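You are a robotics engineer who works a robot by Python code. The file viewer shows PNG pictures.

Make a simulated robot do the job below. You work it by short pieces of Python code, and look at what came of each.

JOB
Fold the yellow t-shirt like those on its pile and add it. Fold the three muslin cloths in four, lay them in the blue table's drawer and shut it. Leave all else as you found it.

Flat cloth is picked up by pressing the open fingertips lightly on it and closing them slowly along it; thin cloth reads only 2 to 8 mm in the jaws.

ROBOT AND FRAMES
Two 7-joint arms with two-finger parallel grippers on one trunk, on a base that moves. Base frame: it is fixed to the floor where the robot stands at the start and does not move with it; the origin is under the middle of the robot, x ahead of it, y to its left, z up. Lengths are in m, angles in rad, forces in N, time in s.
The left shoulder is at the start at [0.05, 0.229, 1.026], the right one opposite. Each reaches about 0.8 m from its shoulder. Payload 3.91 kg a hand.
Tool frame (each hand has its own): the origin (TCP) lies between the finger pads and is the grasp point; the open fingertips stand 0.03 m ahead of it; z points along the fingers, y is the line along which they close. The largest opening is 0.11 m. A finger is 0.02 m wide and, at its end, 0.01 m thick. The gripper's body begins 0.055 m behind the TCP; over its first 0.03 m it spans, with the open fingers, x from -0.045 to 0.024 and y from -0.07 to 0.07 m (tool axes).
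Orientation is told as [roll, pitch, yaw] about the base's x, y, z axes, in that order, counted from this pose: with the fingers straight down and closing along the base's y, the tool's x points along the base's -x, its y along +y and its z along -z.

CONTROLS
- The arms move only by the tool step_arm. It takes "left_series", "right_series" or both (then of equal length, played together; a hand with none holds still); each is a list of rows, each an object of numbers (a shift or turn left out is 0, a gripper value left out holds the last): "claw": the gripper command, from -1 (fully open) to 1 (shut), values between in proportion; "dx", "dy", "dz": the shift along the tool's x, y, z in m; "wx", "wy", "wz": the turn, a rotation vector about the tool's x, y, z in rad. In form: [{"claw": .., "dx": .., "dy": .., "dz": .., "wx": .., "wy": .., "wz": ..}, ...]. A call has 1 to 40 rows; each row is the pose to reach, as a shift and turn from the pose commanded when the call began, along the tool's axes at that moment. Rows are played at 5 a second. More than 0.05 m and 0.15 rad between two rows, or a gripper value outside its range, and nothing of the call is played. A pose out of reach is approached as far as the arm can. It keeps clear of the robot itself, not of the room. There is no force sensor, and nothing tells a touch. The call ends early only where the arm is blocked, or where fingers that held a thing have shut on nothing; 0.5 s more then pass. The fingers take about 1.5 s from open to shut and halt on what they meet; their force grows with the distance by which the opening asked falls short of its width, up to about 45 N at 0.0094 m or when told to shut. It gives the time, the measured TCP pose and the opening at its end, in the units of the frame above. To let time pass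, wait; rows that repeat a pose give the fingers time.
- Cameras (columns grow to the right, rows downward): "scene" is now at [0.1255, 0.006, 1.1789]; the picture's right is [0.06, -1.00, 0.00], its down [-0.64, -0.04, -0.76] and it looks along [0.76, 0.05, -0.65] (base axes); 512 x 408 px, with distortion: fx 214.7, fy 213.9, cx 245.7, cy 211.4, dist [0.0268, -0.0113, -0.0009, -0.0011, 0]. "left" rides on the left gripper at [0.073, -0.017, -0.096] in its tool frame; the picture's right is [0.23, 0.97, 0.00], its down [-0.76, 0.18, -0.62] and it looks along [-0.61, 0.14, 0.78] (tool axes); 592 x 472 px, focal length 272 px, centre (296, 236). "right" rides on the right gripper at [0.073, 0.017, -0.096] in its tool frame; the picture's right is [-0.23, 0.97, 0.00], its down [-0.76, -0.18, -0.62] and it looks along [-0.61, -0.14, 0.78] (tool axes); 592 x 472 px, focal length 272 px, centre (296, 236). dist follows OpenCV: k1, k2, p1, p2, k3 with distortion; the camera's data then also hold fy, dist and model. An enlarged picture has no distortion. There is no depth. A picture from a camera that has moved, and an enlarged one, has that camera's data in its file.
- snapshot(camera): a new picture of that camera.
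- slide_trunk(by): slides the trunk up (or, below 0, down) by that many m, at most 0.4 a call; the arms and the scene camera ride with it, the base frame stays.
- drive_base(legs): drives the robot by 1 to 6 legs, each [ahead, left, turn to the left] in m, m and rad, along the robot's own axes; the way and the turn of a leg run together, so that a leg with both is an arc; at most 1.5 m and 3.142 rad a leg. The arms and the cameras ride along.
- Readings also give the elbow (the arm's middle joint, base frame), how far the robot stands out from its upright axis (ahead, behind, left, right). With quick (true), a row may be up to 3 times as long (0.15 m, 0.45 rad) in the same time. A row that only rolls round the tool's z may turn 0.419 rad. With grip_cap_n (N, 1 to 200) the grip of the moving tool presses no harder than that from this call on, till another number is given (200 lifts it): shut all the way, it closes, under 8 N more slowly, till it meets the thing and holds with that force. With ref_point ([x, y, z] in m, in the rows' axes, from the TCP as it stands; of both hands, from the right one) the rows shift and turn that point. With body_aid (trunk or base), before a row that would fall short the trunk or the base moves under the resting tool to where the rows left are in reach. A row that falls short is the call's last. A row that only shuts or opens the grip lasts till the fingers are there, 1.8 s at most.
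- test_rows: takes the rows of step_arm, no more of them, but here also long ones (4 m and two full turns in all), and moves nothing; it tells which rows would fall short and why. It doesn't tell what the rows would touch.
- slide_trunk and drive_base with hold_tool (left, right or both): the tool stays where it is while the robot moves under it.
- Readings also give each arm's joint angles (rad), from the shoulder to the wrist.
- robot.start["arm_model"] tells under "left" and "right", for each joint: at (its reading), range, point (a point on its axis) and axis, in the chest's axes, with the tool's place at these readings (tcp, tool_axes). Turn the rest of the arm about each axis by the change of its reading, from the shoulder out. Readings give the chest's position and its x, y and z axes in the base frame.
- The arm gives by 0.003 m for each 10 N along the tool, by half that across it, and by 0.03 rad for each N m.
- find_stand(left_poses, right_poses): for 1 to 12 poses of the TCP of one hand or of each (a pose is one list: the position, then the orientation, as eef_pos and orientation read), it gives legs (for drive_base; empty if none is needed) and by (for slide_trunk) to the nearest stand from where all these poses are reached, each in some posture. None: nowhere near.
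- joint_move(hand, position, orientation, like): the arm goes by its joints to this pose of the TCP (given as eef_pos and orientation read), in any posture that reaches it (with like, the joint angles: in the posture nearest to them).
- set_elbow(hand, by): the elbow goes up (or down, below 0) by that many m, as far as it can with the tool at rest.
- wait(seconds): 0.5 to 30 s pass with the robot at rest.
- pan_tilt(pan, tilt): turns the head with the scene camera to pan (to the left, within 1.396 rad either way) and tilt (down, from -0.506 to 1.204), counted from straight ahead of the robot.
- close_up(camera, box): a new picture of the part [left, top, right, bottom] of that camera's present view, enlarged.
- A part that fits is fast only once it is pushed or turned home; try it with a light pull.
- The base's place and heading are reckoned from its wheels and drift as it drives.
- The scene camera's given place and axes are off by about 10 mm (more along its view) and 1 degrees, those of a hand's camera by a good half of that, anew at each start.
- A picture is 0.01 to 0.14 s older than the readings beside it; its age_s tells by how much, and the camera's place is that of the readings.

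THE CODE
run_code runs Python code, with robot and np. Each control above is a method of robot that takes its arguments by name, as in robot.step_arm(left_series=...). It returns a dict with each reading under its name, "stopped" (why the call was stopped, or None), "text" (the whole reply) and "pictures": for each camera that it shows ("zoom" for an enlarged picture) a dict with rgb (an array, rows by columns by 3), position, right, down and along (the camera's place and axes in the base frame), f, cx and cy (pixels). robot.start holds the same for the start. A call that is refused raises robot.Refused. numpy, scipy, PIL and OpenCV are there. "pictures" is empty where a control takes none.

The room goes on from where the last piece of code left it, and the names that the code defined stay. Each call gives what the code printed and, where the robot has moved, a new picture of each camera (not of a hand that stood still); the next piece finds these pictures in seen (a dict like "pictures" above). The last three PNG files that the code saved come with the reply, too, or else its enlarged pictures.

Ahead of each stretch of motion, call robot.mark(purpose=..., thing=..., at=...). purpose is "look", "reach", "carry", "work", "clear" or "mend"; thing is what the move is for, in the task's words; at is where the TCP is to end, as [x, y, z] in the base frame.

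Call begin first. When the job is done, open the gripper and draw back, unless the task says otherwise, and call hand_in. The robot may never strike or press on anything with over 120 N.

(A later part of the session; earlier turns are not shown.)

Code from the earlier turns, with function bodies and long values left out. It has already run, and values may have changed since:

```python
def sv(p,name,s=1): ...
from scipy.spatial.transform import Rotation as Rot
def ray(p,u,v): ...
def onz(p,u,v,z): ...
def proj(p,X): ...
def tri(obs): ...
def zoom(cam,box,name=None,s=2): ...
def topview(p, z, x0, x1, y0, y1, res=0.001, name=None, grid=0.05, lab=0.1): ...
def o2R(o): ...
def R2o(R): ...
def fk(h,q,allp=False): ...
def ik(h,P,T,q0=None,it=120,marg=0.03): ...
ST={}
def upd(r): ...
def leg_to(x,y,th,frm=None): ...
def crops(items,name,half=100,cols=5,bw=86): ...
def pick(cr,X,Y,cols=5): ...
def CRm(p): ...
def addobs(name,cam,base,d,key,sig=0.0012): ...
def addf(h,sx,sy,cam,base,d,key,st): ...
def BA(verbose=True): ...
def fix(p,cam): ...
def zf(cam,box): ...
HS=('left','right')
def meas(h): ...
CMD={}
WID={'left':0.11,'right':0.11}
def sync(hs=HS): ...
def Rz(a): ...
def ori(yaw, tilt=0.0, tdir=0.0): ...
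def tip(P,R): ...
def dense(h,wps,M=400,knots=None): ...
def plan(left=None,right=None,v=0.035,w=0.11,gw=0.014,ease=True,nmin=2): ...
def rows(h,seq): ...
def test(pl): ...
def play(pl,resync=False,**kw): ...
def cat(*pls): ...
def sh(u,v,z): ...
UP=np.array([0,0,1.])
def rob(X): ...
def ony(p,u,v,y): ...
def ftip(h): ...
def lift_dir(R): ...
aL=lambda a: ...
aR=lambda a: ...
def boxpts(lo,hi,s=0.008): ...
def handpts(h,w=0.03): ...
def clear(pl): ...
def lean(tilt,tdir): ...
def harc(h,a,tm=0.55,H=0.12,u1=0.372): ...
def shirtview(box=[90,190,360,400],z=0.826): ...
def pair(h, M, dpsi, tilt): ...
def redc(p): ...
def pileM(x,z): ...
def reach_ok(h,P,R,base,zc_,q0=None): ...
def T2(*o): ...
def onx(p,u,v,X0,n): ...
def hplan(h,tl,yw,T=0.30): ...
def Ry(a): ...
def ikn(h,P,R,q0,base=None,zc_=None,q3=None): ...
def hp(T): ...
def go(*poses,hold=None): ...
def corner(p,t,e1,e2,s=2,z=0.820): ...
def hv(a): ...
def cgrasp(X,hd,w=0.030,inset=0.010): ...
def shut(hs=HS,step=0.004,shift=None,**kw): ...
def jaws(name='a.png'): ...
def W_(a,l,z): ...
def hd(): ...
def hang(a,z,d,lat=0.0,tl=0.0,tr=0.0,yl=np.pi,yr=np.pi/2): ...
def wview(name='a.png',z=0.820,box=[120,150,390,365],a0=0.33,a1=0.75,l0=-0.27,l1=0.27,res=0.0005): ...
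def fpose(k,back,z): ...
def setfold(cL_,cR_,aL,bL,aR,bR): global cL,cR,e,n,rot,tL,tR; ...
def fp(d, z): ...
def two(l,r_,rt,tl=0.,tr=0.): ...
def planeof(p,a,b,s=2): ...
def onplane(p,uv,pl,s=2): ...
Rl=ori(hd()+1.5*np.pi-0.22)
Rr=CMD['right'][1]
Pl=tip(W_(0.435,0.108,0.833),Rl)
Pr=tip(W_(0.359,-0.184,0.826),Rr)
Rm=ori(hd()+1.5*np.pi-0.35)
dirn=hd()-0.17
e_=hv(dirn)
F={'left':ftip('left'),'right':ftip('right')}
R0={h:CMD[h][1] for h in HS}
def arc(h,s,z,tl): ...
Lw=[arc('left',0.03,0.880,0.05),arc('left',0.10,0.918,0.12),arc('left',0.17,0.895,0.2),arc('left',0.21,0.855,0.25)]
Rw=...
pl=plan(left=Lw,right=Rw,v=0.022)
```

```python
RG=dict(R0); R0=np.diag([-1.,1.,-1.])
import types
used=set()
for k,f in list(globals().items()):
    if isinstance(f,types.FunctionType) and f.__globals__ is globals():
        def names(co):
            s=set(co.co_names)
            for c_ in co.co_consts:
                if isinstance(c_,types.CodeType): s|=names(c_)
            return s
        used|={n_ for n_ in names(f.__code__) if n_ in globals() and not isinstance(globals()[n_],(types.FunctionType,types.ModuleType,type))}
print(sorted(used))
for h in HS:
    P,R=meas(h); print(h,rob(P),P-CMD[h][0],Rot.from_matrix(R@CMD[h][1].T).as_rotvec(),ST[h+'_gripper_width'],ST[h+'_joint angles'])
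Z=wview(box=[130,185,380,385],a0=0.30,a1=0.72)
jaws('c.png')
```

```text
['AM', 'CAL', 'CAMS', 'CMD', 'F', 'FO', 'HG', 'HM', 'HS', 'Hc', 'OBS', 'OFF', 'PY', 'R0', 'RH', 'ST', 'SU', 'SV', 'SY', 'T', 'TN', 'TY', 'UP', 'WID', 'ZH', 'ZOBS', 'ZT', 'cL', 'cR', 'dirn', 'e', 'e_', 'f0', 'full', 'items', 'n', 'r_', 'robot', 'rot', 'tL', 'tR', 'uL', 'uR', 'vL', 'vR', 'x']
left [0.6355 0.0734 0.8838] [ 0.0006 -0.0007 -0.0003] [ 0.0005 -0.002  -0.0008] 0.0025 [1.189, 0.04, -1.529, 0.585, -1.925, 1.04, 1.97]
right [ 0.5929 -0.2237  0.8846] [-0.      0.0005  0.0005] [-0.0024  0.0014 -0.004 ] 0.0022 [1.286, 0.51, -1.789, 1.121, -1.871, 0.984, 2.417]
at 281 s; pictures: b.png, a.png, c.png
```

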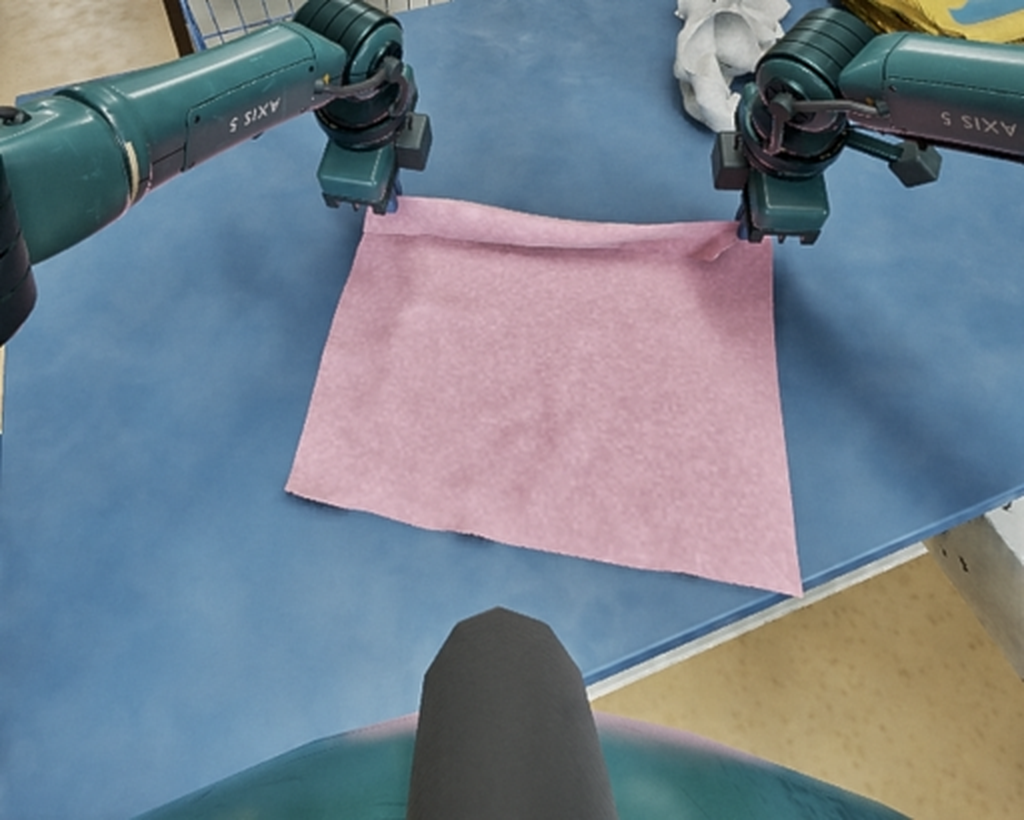

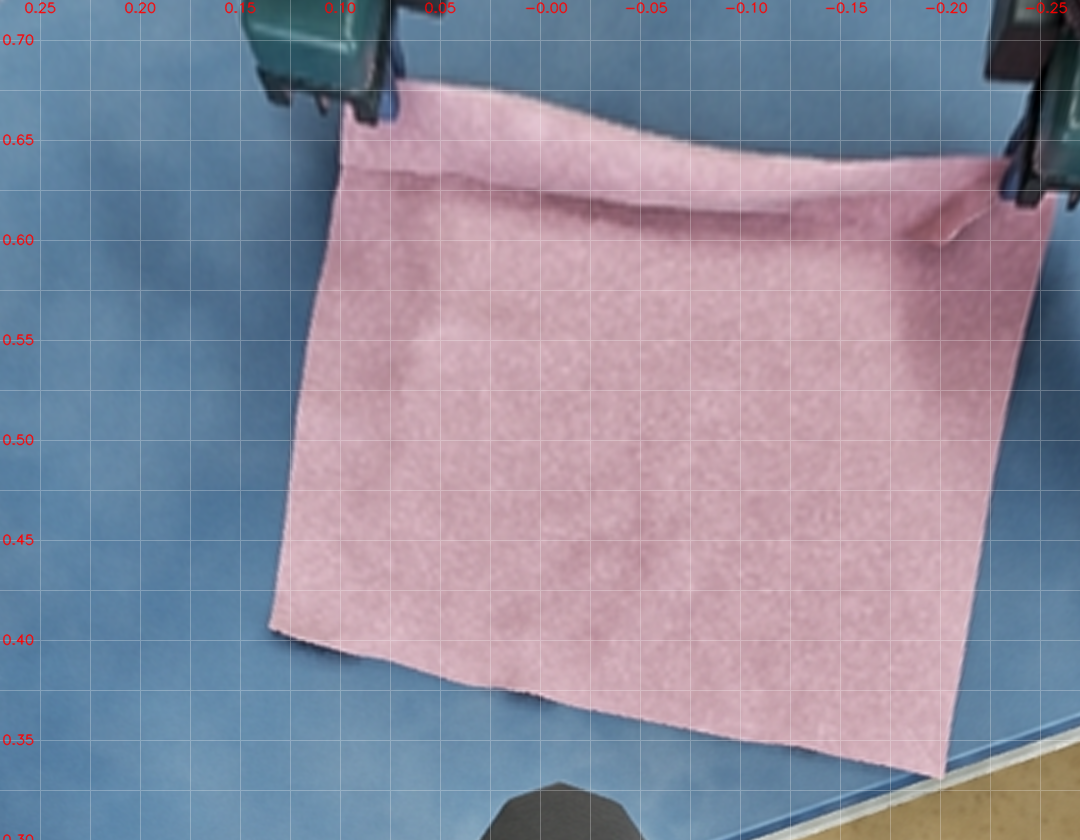

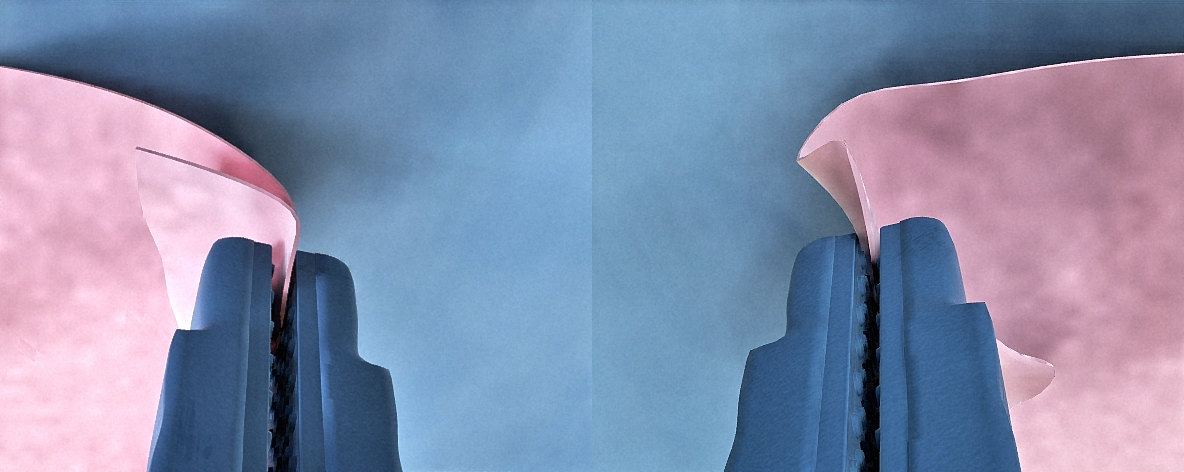

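```python
def cur(h,d=(0,0,0),w=None,R=None):
    P,Rc=CMD[h]; return (P+np.array(d,float),Rc if R is None else R,WID[h] if w is None else w)
ya=-0.21
Rl=ori(hd()+1.5*np.pi+ya); Rr=ori(hd()+0.5*np.pi+ya)
Pl=tip(W_(0.572,0.102,0.868),Rl); Pr=tip(W_(0.501,-0.217,0.868),Rr)
pl=plan(left=[cur('left',-0.010*UP,0.0),cur('left',-0.010*UP+0.002*e_,0.03),cur('left',0.035*UP,0.045),(Pl+0.015*UP+0.02*e_,Rl,0.056),(Pl,Rl,0.056)],
        right=[cur('right',-0.010*UP,0.0),cur('right',-0.010*UP+0.002*e_,0.03),cur('right',0.035*UP,0.045),(Pr+0.015*UP+0.03*e_,Rr,0.056),(Pr,Rr,0.056)],v=0.025,gw=0.008)
r=test(pl); clear(pl)
if 'every row' in r['text']:
    robot.mark(purpose='reach',thing='pink muslin cloth',at=list(Pl))
    play(pl)
    Z=wview(box=[130,185,380,385],a0=0.30,a1=0.72)
```

```text
12 rows: every row is in reach
hand-hand min 0.202 (end 0.237), lowest body z 0.910
left pos [1.073  0.7662 0.8984] err [ 0.0004 -0.001   0.0004] rot [ 0.0016 -0.0012  0.0008] w 0.0555 q [1.204, 0.206, -1.524, 0.876, -1.834, 1.323, 2.056] elb [0.932, 1.02, 1.1671]
right pos [0.8725 0.5088 0.8982] err [-0.0003  0.0002  0.0002] rot [-0.0036  0.0052 -0.0008] w 0.0565 q [1.316, 0.654, -1.792, 1.421, -1.73, 1.176, 2.604] elb [0.61, 0.4251, 1.2069]
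t 284.3 chest [0.511, 0.9159, 1.2766]
at 284 s; pictures: scene, right, left, b.png, a.png
```

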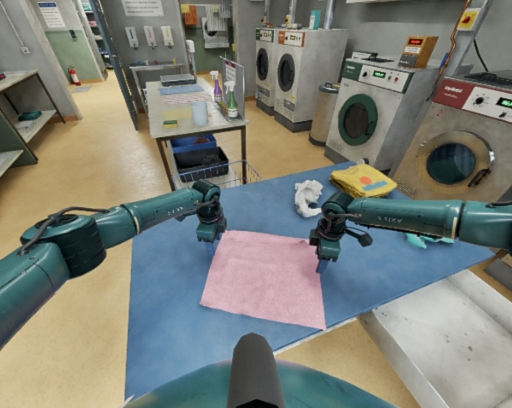

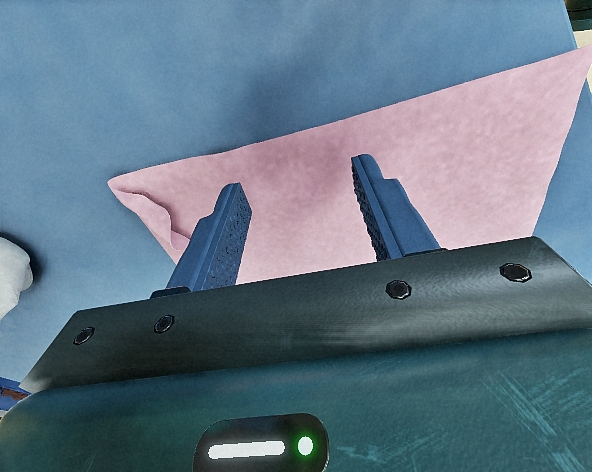

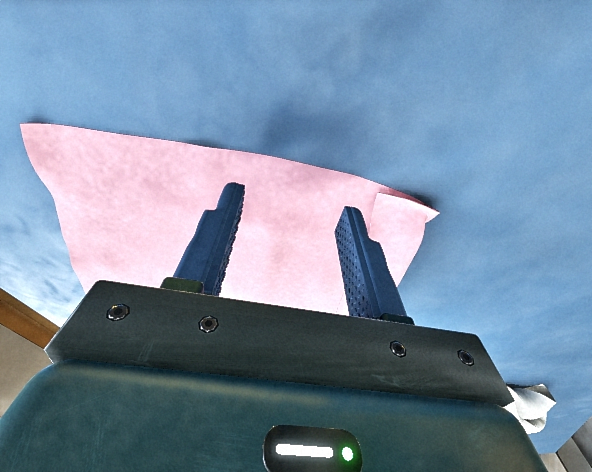

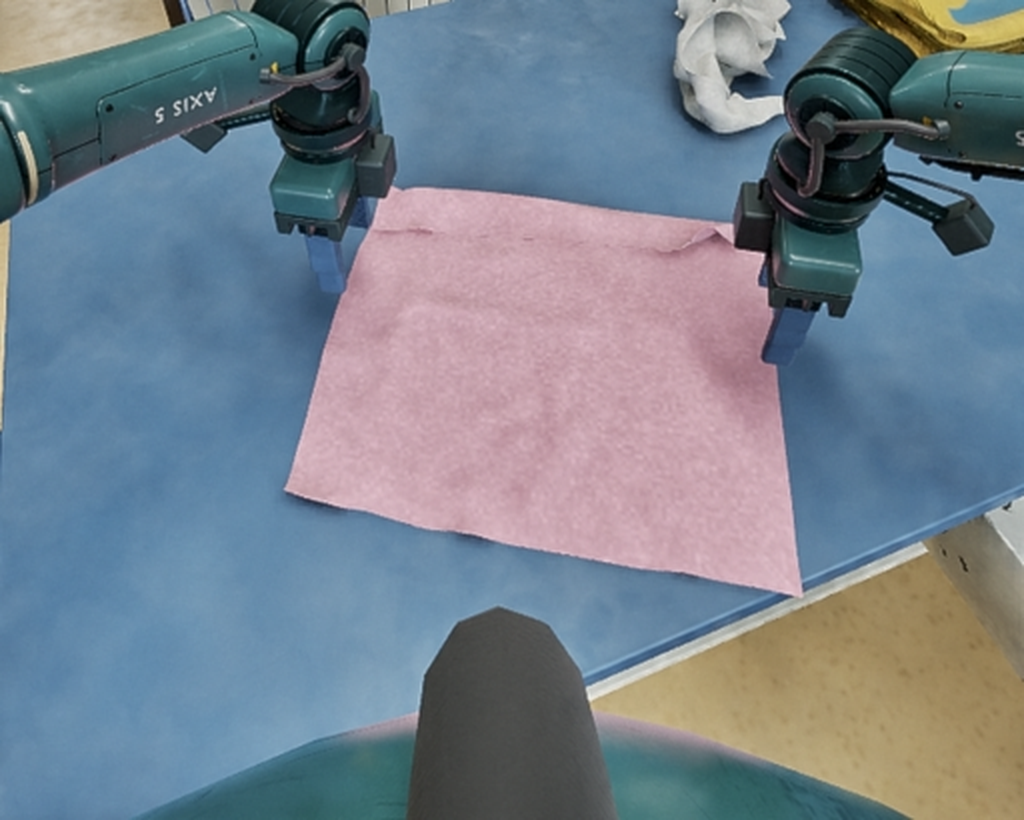

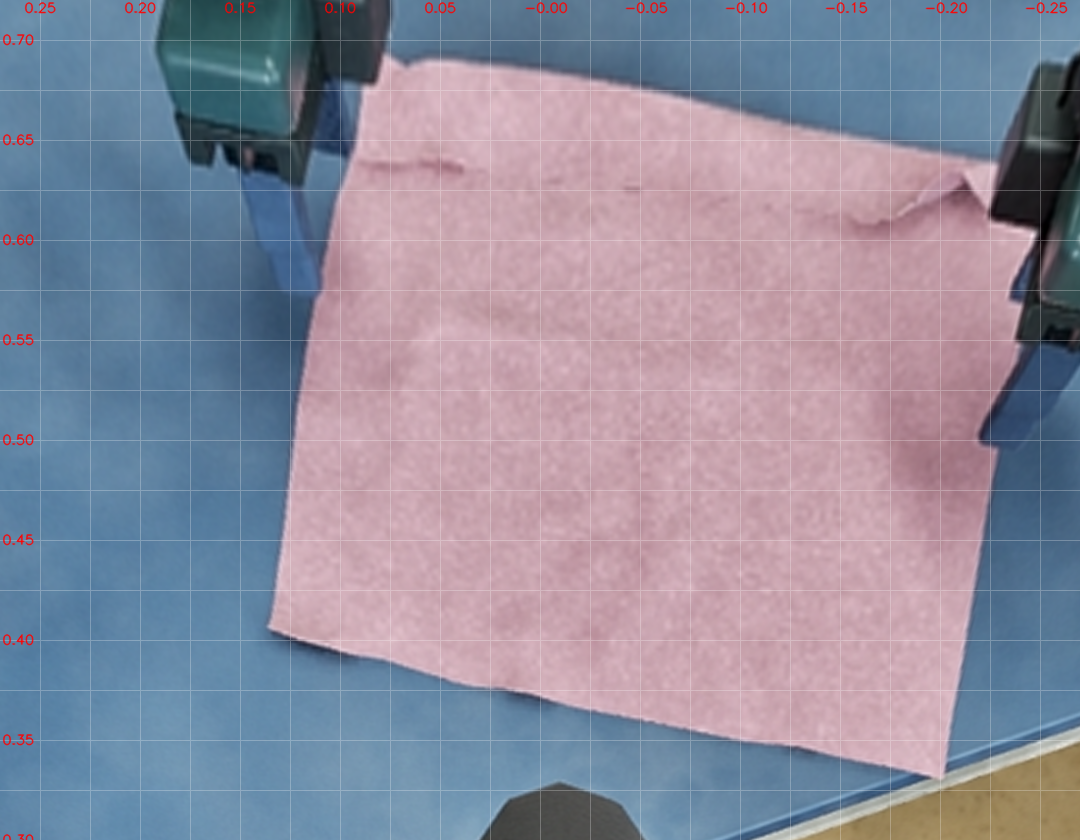

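```python
pL=fix(seen['left'],'left'); pR=fix(seen['right'],'right')
print('bl',rob(T2((pL,20,124,1),(Z,285,490,2))))
print('br',rob(T2((pR,591.5,45,1),(Z,803,597,2))))
for uv in[(100,131),(200,145),(250,153),(300,166),(350,178),(439,213),(378,193)]: print('L',uv,rob(onz(pL,*uv,0.8205)))
for uv in[(500,72),(400,101),(330,122),(250,145),(200,156),(108,180)]: print('R',uv,rob(onz(pR,*uv,0.8205)))
```

```text
[0.9322 0.8671 0.8269] [0.0006 0.0006]
bl [0.4024 0.1327 0.8269]
[0.7262 0.5942 0.8171] [0.0011 0.0011]
br [ 0.3319 -0.2018  0.8171]
L (100, 131) [0.4456 0.1271 0.8205]
L (200, 145) [0.5085 0.1196 0.8205]
L (250, 153) [0.5414 0.115  0.8205]
L (300, 166) [0.5757 0.1065 0.8205]
L (350, 178) [0.6121 0.0983 0.8205]
L (439, 213) [0.6869 0.07   0.8205]
L (378, 193) [0.6349 0.0866 0.8205]
R (500, 72) [ 0.3792 -0.2097  0.8205]
R (400, 101) [ 0.4329 -0.2189  0.8205]
R (330, 122) [ 0.4746 -0.2257  0.8205]
R (250, 145) [ 0.5269 -0.2348  0.8205]
R (200, 156) [ 0.5611 -0.2429  0.8205]
R (108, 180) [ 0.6312 -0.2569  0.8205]
at 284 s; pictures: none, as the robot has not moved
```

```python
def closeh(hs,shift,step=0.0045,**kw):
    w0=max(WID[h] for h in hs); n_=int(np.ceil((w0-0.008)/step)); pl={}
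    for h in hs:
        P,R=CMD[h]; s=np.array(shift[h],float); ws=list(np.linspace(WID[h],0.008,n_+1)[1:])+[0,0,0]
        pl[h]=[(P+s*min(1,(k+1)/(n_+1)),R,w) for k,w in enumerate(ws)]
    return play(pl,**kw)
Pl=tip(W_(0.5705,0.095,0.8185),Rl); Pr=tip(W_(0.5045,-0.219,0.8175),Rr)
pl=plan(left=[(Pl+0.012*UP,Rl,0.056),(Pl,Rl,0.056)],right=[(Pr+0.012*UP,Rr,0.056),(Pr,Rr,0.056)],v=0.014)
robot.mark(purpose='reach',thing='pink muslin cloth',at=list(Pl))
play(pl)
lat=hv(hd()+ya+np.pi/2)
closeh(HS,{'left':0.0015*lat,'right':-0.0015*lat})
jaws()
```

```text
left pos [1.0689 0.7608 0.85  ] err [ 0.0006 -0.0007  0.0015] rot [ 0.0016 -0.0012 -0.0002] w 0.0555 q [1.131, 0.106, -1.536, 0.681, -1.847, 1.229, 1.976] elb [0.9141, 0.9951, 1.1461]
right pos [0.8755 0.5055 0.8486] err [0.0004 0.0002 0.0011] rot [-0.0018  0.0026  0.0012] w 0.0565 q [1.232, 0.585, -1.822, 1.272, -1.735, 1.08, 2.546] elb [0.622, 0.4398, 1.1841]
t 285.9 chest [0.5103, 0.9162, 1.2776]
left pos [1.0698 0.7611 0.8502] err [ 0.0006 -0.0016  0.0017] rot [-0.004   0.003  -0.0052] w 0.0022 q [1.131, 0.108, -1.532, 0.677, -1.84, 1.225, 1.962] elb [0.9141, 0.9951, 1.1461]
right pos [0.8737 0.5045 0.8483] err [-0.0005  0.0004  0.0008] rot [-0.0018 -0.0024  0.0002] w 0.002 q [1.232, 0.595, -1.822, 1.286, -1.742, 1.073, 2.552] elb [0.6191, 0.438, 1.1839]
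t 328.1 chest [0.5105, 0.9161, 1.2774]
at 328 s; pictures: scene, right, left, a.png
```

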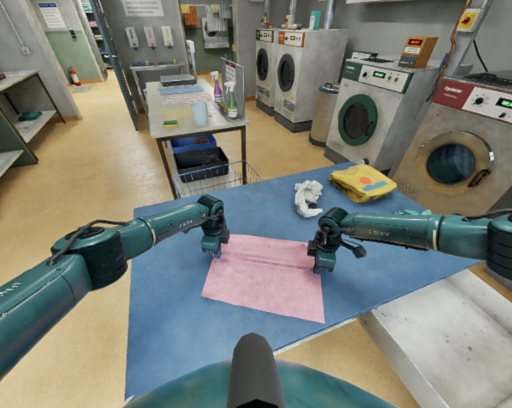

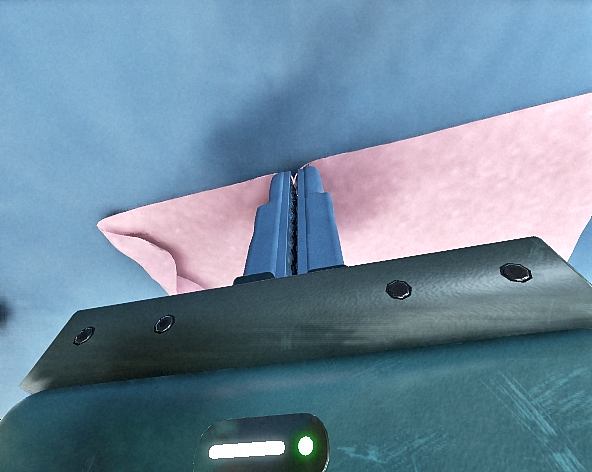

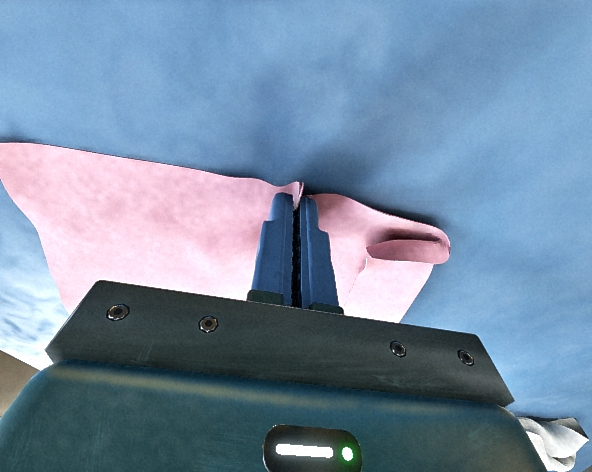

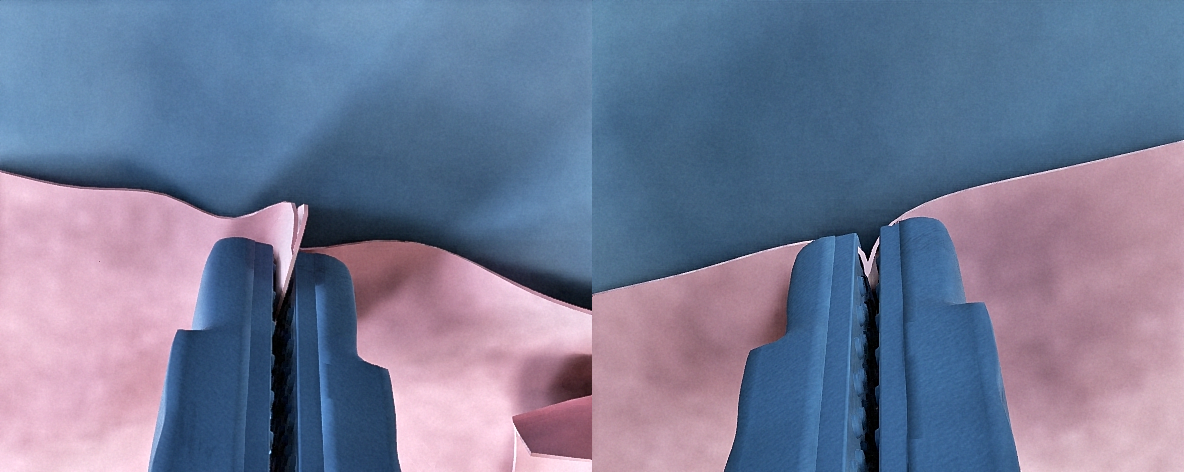

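```python
DH=np.linalg.norm((ftip('left')-ftip('right'))[:2]); mid=rob((ftip('left')+ftip('right'))/2); print(DH,mid)
def pair(a,l,z,rt,d,tl=0.,yl=1.5*np.pi,yr=0.5*np.pi):
    c_=W_(a,l,z); u_=hv(hd()+rt+np.pi/2); Ra=ori(hd()+rt+yl,tl,hd()+rt); Rb=ori(hd()+rt+yr,tl,hd()+rt)
    return (tip(c_+u_*d/2,Ra),Ra),(tip(c_-u_*d/2,Rb),Rb)
rt0=np.arctan2(*(rob(ftip('left'))-rob(ftip('right')))[[1,0]])-np.pi/2; print(rt0)
wp=[pair(mid[0],mid[1],0.90,rt0,DH),pair(mid[0],mid[1]+0.01,0.98,rt0+0.04,DH),pair(0.56,0.0,1.045,-0.05,DH)]
pl=plan(left=[w[0] for w in wp],right=[w[1] for w in wp],v=0.028)
r=test(pl)
if 'every row' in r['text']:
    robot.mark(purpose='work',thing='pink muslin cloth',at=list(wp[-1][0][0]))
    play(pl)
    Z=zf('scene',[130,150,380,350]); sv(Z,'b.png',2)
```

```text
0.32386132891050656 [ 0.5375 -0.062   0.818 ]
-0.2072013658867602
11 rows: every row is in reach
left pos [1.0949 0.8216 1.0752] err [ 0.0004 -0.0013  0.0002] rot [-0.0027 -0.0008 -0.0032] w 0.002 q [1.463, 0.468, -1.421, 1.222, -1.696, 1.63, 2.26] elb [0.963, 1.0921, 1.25]
right pos [0.9424 0.5375 1.0749] err [ 0.0001  0.0005 -0.0001] rot [ 0.0019  0.0035 -0.0018] w 0.002 q [1.604, 0.506, -1.667, 1.318, -1.518, 1.503, 2.431] elb [0.6571, 0.448, 1.285]
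t 330.8 chest [0.5108, 0.9157, 1.2774]
at 331 s; pictures: scene, right, left, b.png
```

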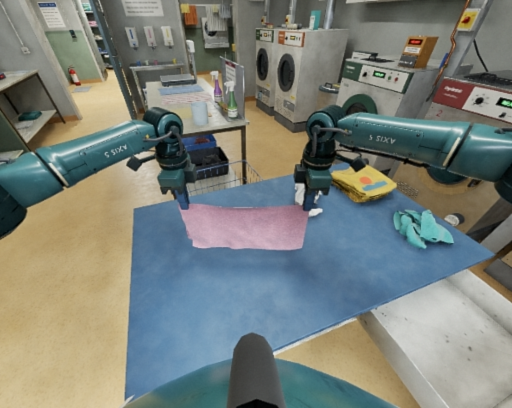

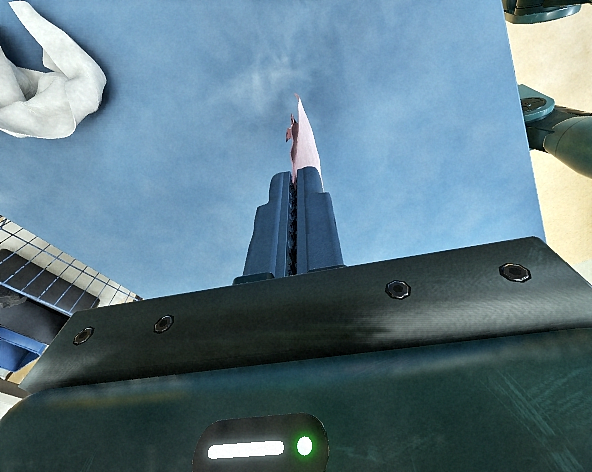

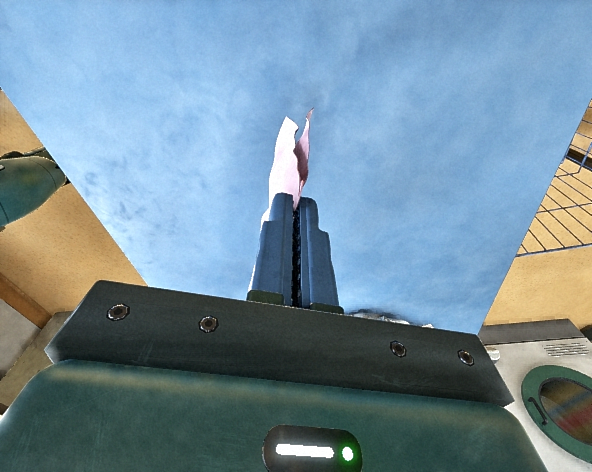

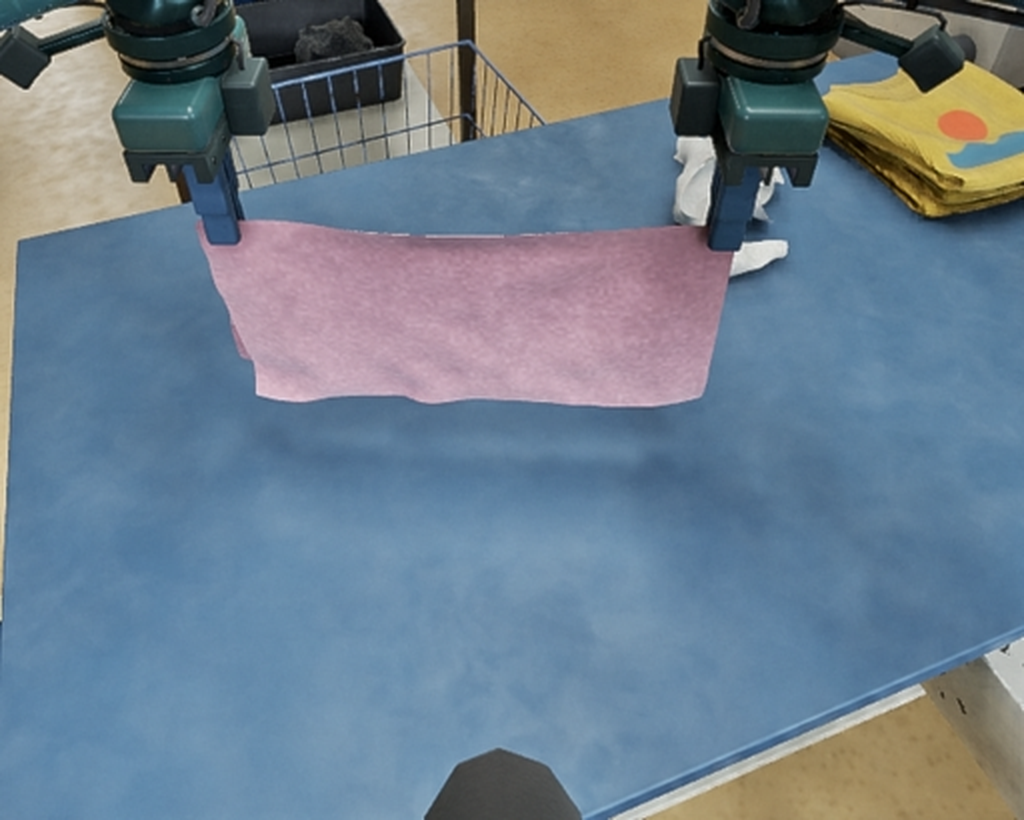

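```python
ZL=zf('left',[235,95,360,195]); ZR=zf('right',[245,85,370,185]); sv(np.hstack([ZL['rgb'],ZR['rgb']]),'a.png',1.3)
ZS=zf('scene',[165,190,245,254]); ZS2=zf('scene',[255,190,335,254]); sv(np.hstack([ZS['rgb'],ZS2['rgb']]),'b.png',1.5)
```

```text
at 333 s; pictures: a.png, b.png
```

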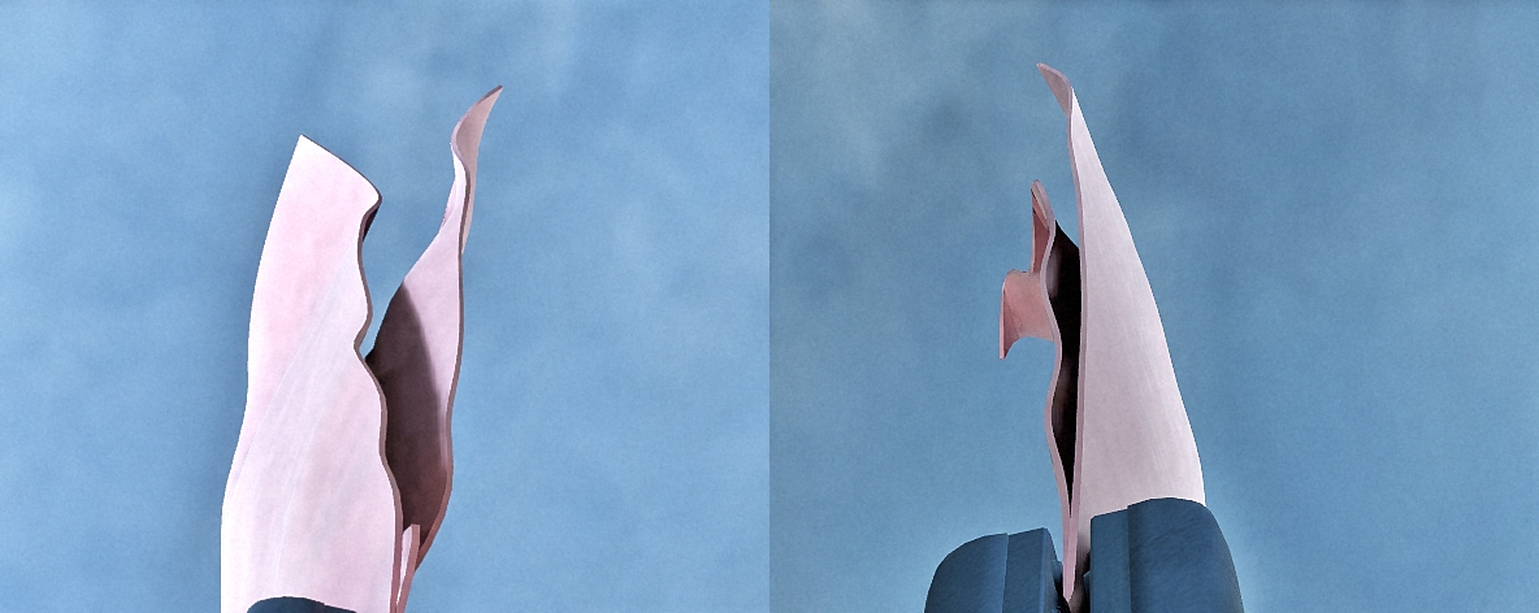

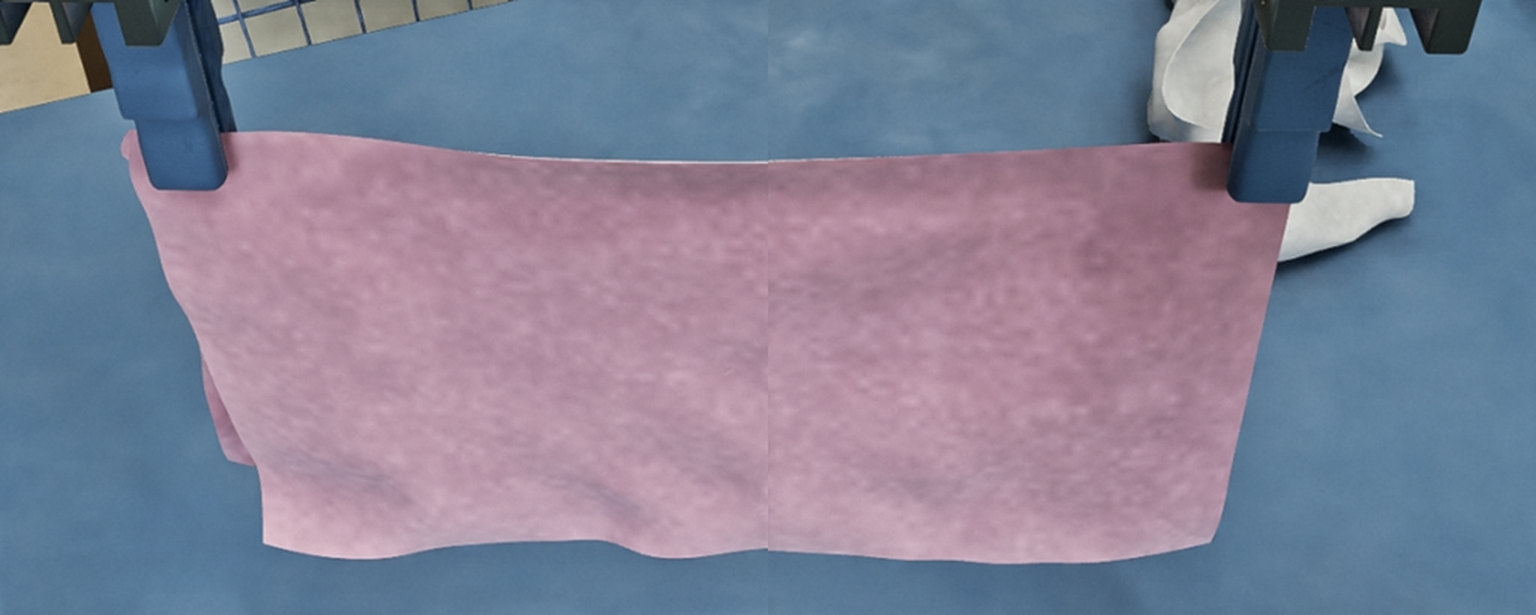

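```python
u_=hv(hd()-0.05+np.pi/2)
fr=ftip('right'); fl=ftip('left')
print('near br',rob(T2((ZR,270,65,1.3),(ZS2,1210-768,543,1.5))))
print('near bl',rob(T2((ZL,301,135,1.3),(ZS,263,543,1.5))))
print('far bl',rob(T2((ZL,502,87,1.3),(ZS,226,460,1.5))))
for uv in[(270,65),(265,182),(240,272),(232,357)]:
    print(uv,[rob(onplane(ZR,uv,(fr+u_*o,u_),1.3)).round(3) for o in(-0.01,0.02)])
for uv in[(301,135),(502,87)]:
    print(uv,rob(onplane(ZL,uv,(fl+u_*0.013,u_),1.3)))
print(rob(fl),rob(fr))
```

```text
[0.9409 0.5237 0.8809] [0.0003 0.0003]
near br [ 0.5563 -0.1744  0.8809]
[1.0858 0.8343 0.8931] [0.0003 0.0003]
near bl [0.5554 0.1683 0.8931]
[1.1185 0.836  0.9021] [0.0007 0.0007]
far bl [0.5843 0.1837 0.9021]
(270, 65) [array([ 0.557, -0.172,  0.869]), array([ 0.57 , -0.143,  0.704])]
(265, 182) [array([ 0.557, -0.172,  0.942]), array([ 0.569, -0.143,  0.816])]
(240, 272) [array([ 0.559, -0.172,  0.978]), array([ 0.572, -0.143,  0.872])]
(232, 357) [array([ 0.558, -0.172,  1.006]), array([ 0.572, -0.143,  0.915])]
(301, 135) [0.5554 0.1754 0.9191]
(502, 87) [0.5893 0.1737 0.8617]
[0.5681 0.1617 1.045 ] [ 0.5519 -0.1617  1.045 ]
at 333 s; pictures: none, as the robot has not moved
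```

```python
robot.mark(purpose='work',thing='pink muslin cloth',at=list(pair(0.425,0.02,0.832,0.15,DH,0.5)[0][0]))
upd(robot.slide_trunk(by=-0.04)); sync(); print(rob(ftip('left')),rob(ftip('right')),ST['chest position'])
wp=[pair(0.595,0.01,0.998,0.08,DH,0.05),pair(0.565,0.015,0.972,0.13,DH,0.15),pair(0.51,0.02,0.925,0.15,DH,0.3),pair(0.455,0.02,0.865,0.15,DH,0.45),pair(0.425,0.02,0.833,0.15,DH,0.55)]
pl=plan(left=[w[0] for w in wp],right=[w[1] for w in wp],v=0.022)
r=test(pl); clear(pl)
```

```text
[0.5689 0.1612 1.0056] [ 0.5519 -0.1609  1.0058] [0.5107, 0.9159, 1.2391]
16 rows: left hand would fall short: row 16 (row 16: joint 5, 7 at its end (1 is at the shoulder); short by 0.007 m and 0.017 rad; another posture of the arm reaches the last pose; with body_aid the robot looks for a place from which the rows are in reach)
hand-hand min 0.233 (end 0.234), lowest body z 0.870
at 334 s; pictures: scene, right, left
```

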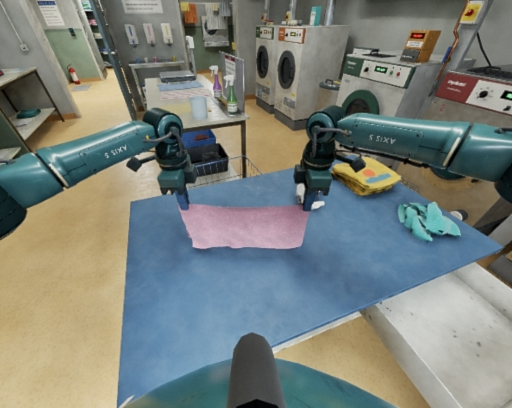

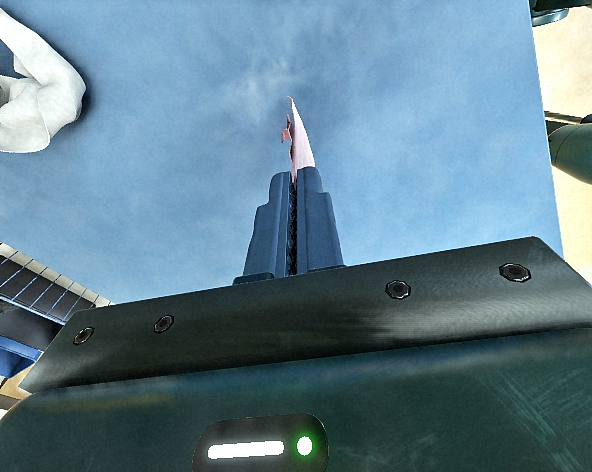

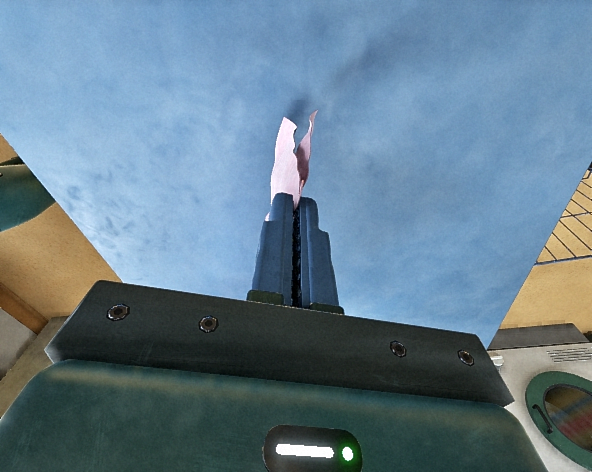

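```python
for rt,tl in[(0.08,0.48),(0.05,0.45),(0.1,0.4),(0.05,0.35)]:
    wp=[pair(0.595,0.01,0.998,0.03,DH,0.05),pair(0.565,0.015,0.972,rt,DH,0.12),pair(0.51,0.02,0.925,rt,DH,0.25),pair(0.455,0.02,0.865,rt,DH,tl-0.08),pair(0.425,0.02,0.833,rt,DH,tl)]
    pl=plan(left=[w[0] for w in wp],right=[w[1] for w in wp],v=0.022)
    r=test(pl)
    if 'every row' in r['text']: break
print(rt,tl)
if 'every row' in r['text']:
    play(pl); Z=wview(box=[130,185,380,385],a0=0.33,a1=0.70); jaws('c.png')
```

```text
16 rows: every row is in reach
0.08 0.48
left pos [0.9479 0.9116 0.8601] err [-0.0007 -0.0003  0.0005] rot [-0.0019  0.0007 -0.0002] w 0.002 q [0.789, 0.86, -1.45, 2.101, -2.731, 1.328, 3.009] elb [0.8891, 1.2371, 1.087]
right pos [0.8343 0.6078 0.8594] err [-0.0005 -0.0009 -0.0002] rot [-0.0036 -0.004   0.0062] w 0.002 q [1.065, 0.747, -1.724, 2.0, -2.634, 1.194, 3.009] elb [0.5648, 0.421, 1.1189]
t 337.5 chest [0.5109, 0.9159, 1.238]
at 338 s; pictures: scene, right, left, b.png, a.png, c.png
```

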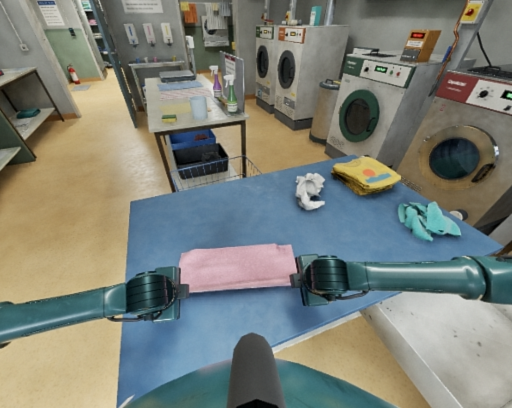

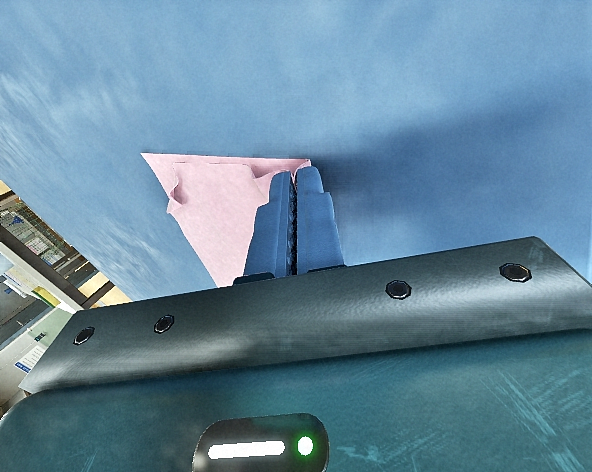

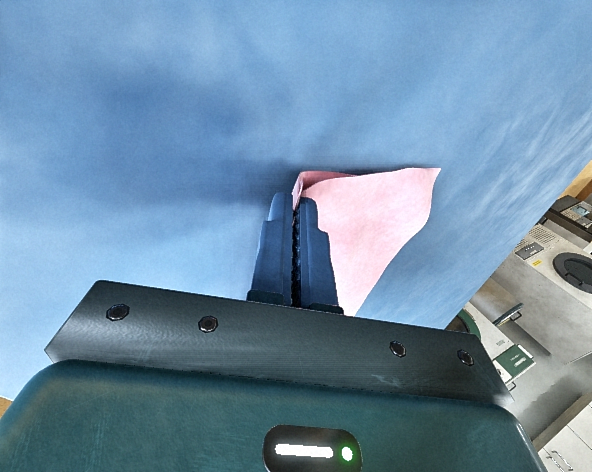

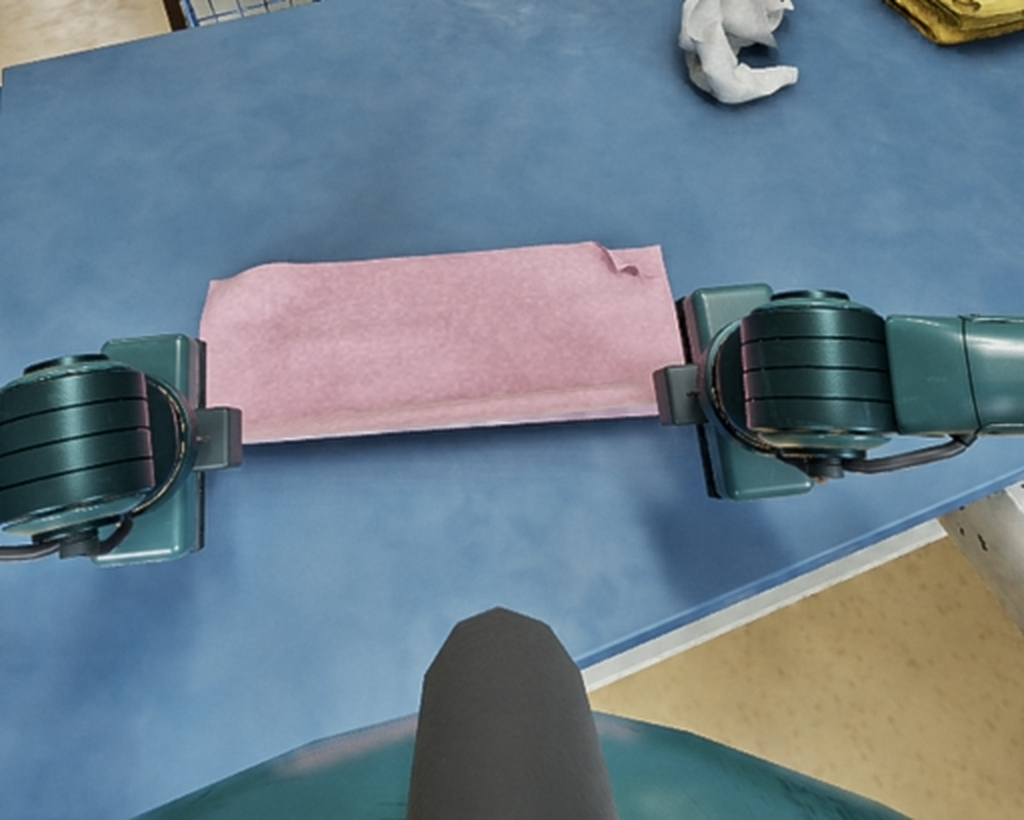

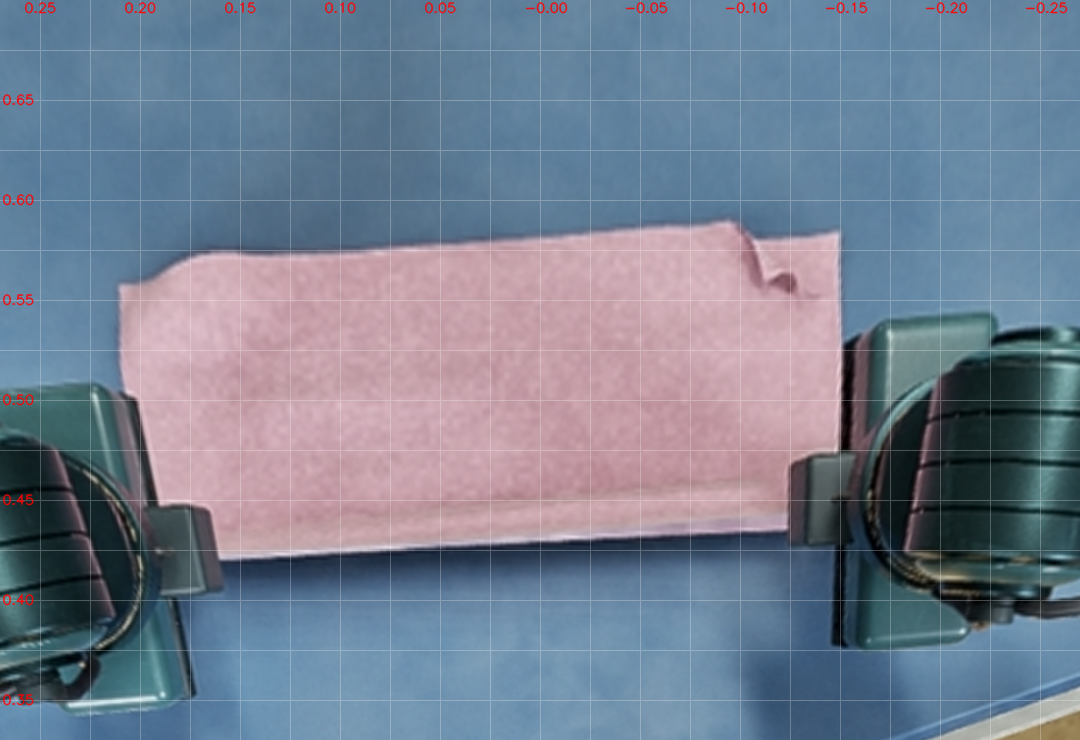

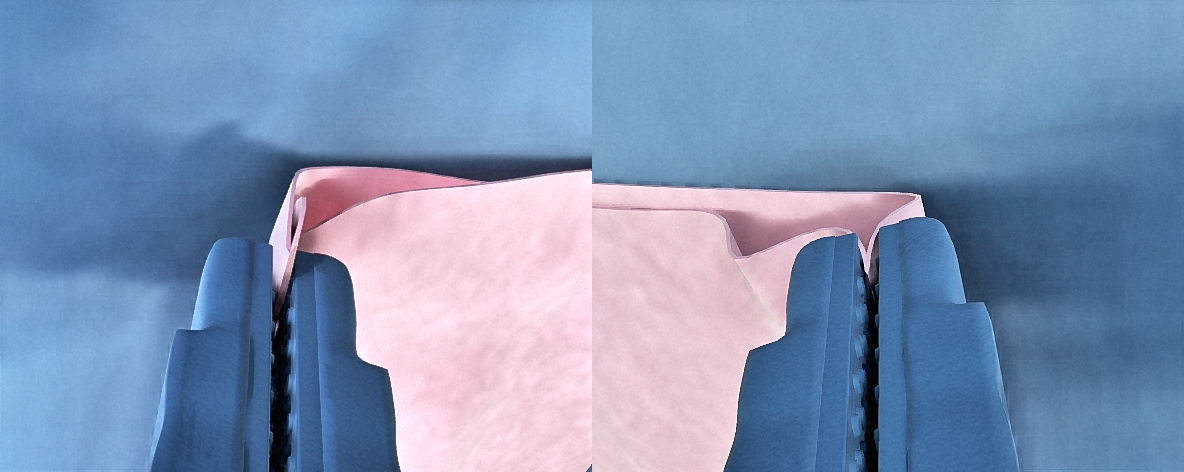

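```python
wp=[(pair(0.410,0.02,0.832,0.08,DH,0.38),0.03),(pair(0.398,0.02,0.836,0.08,DH,0.28),0.04),(pair(0.405,0.02,0.875,0.08,DH,0.15),0.045),(pair(0.44,0.02,0.90,0.08,DH,0.0),0.045)]
pl=plan(left=[(*w[0],g) for w,g in wp],right=[(*w[1],g) for w,g in wp],v=0.02,gw=0.008)
r=test(pl)
if 'every row' in r['text']:
    robot.mark(purpose='clear',thing='pink muslin cloth',at=list(wp[-1][0][0][0]))
    play(pl); Z=wview(box=[130,185,380,385],a0=0.33,a1=0.70)
```

```text
11 rows: every row is in reach
left pos [0.9744 0.9017 0.9289] err [-0.0008  0.001  -0.0011] rot [0.0036 0.004  0.0028] w 0.0445 q [1.023, 0.766, -1.26, 1.857, -1.96, 1.6, 2.677] elb [0.9241, 1.1971, 1.119]
right pos [0.8608 0.5969 0.9292] err [-0.0006 -0.0006 -0.0008] rot [-0.0047  0.0017  0.0062] w 0.0455 q [1.211, 0.63, -1.473, 1.719, -1.876, 1.503, 2.573] elb [0.6109, 0.432, 1.147]
t 340.8 chest [0.5109, 0.916, 1.2369]
at 341 s; pictures: scene, right, left, b.png, a.png
```

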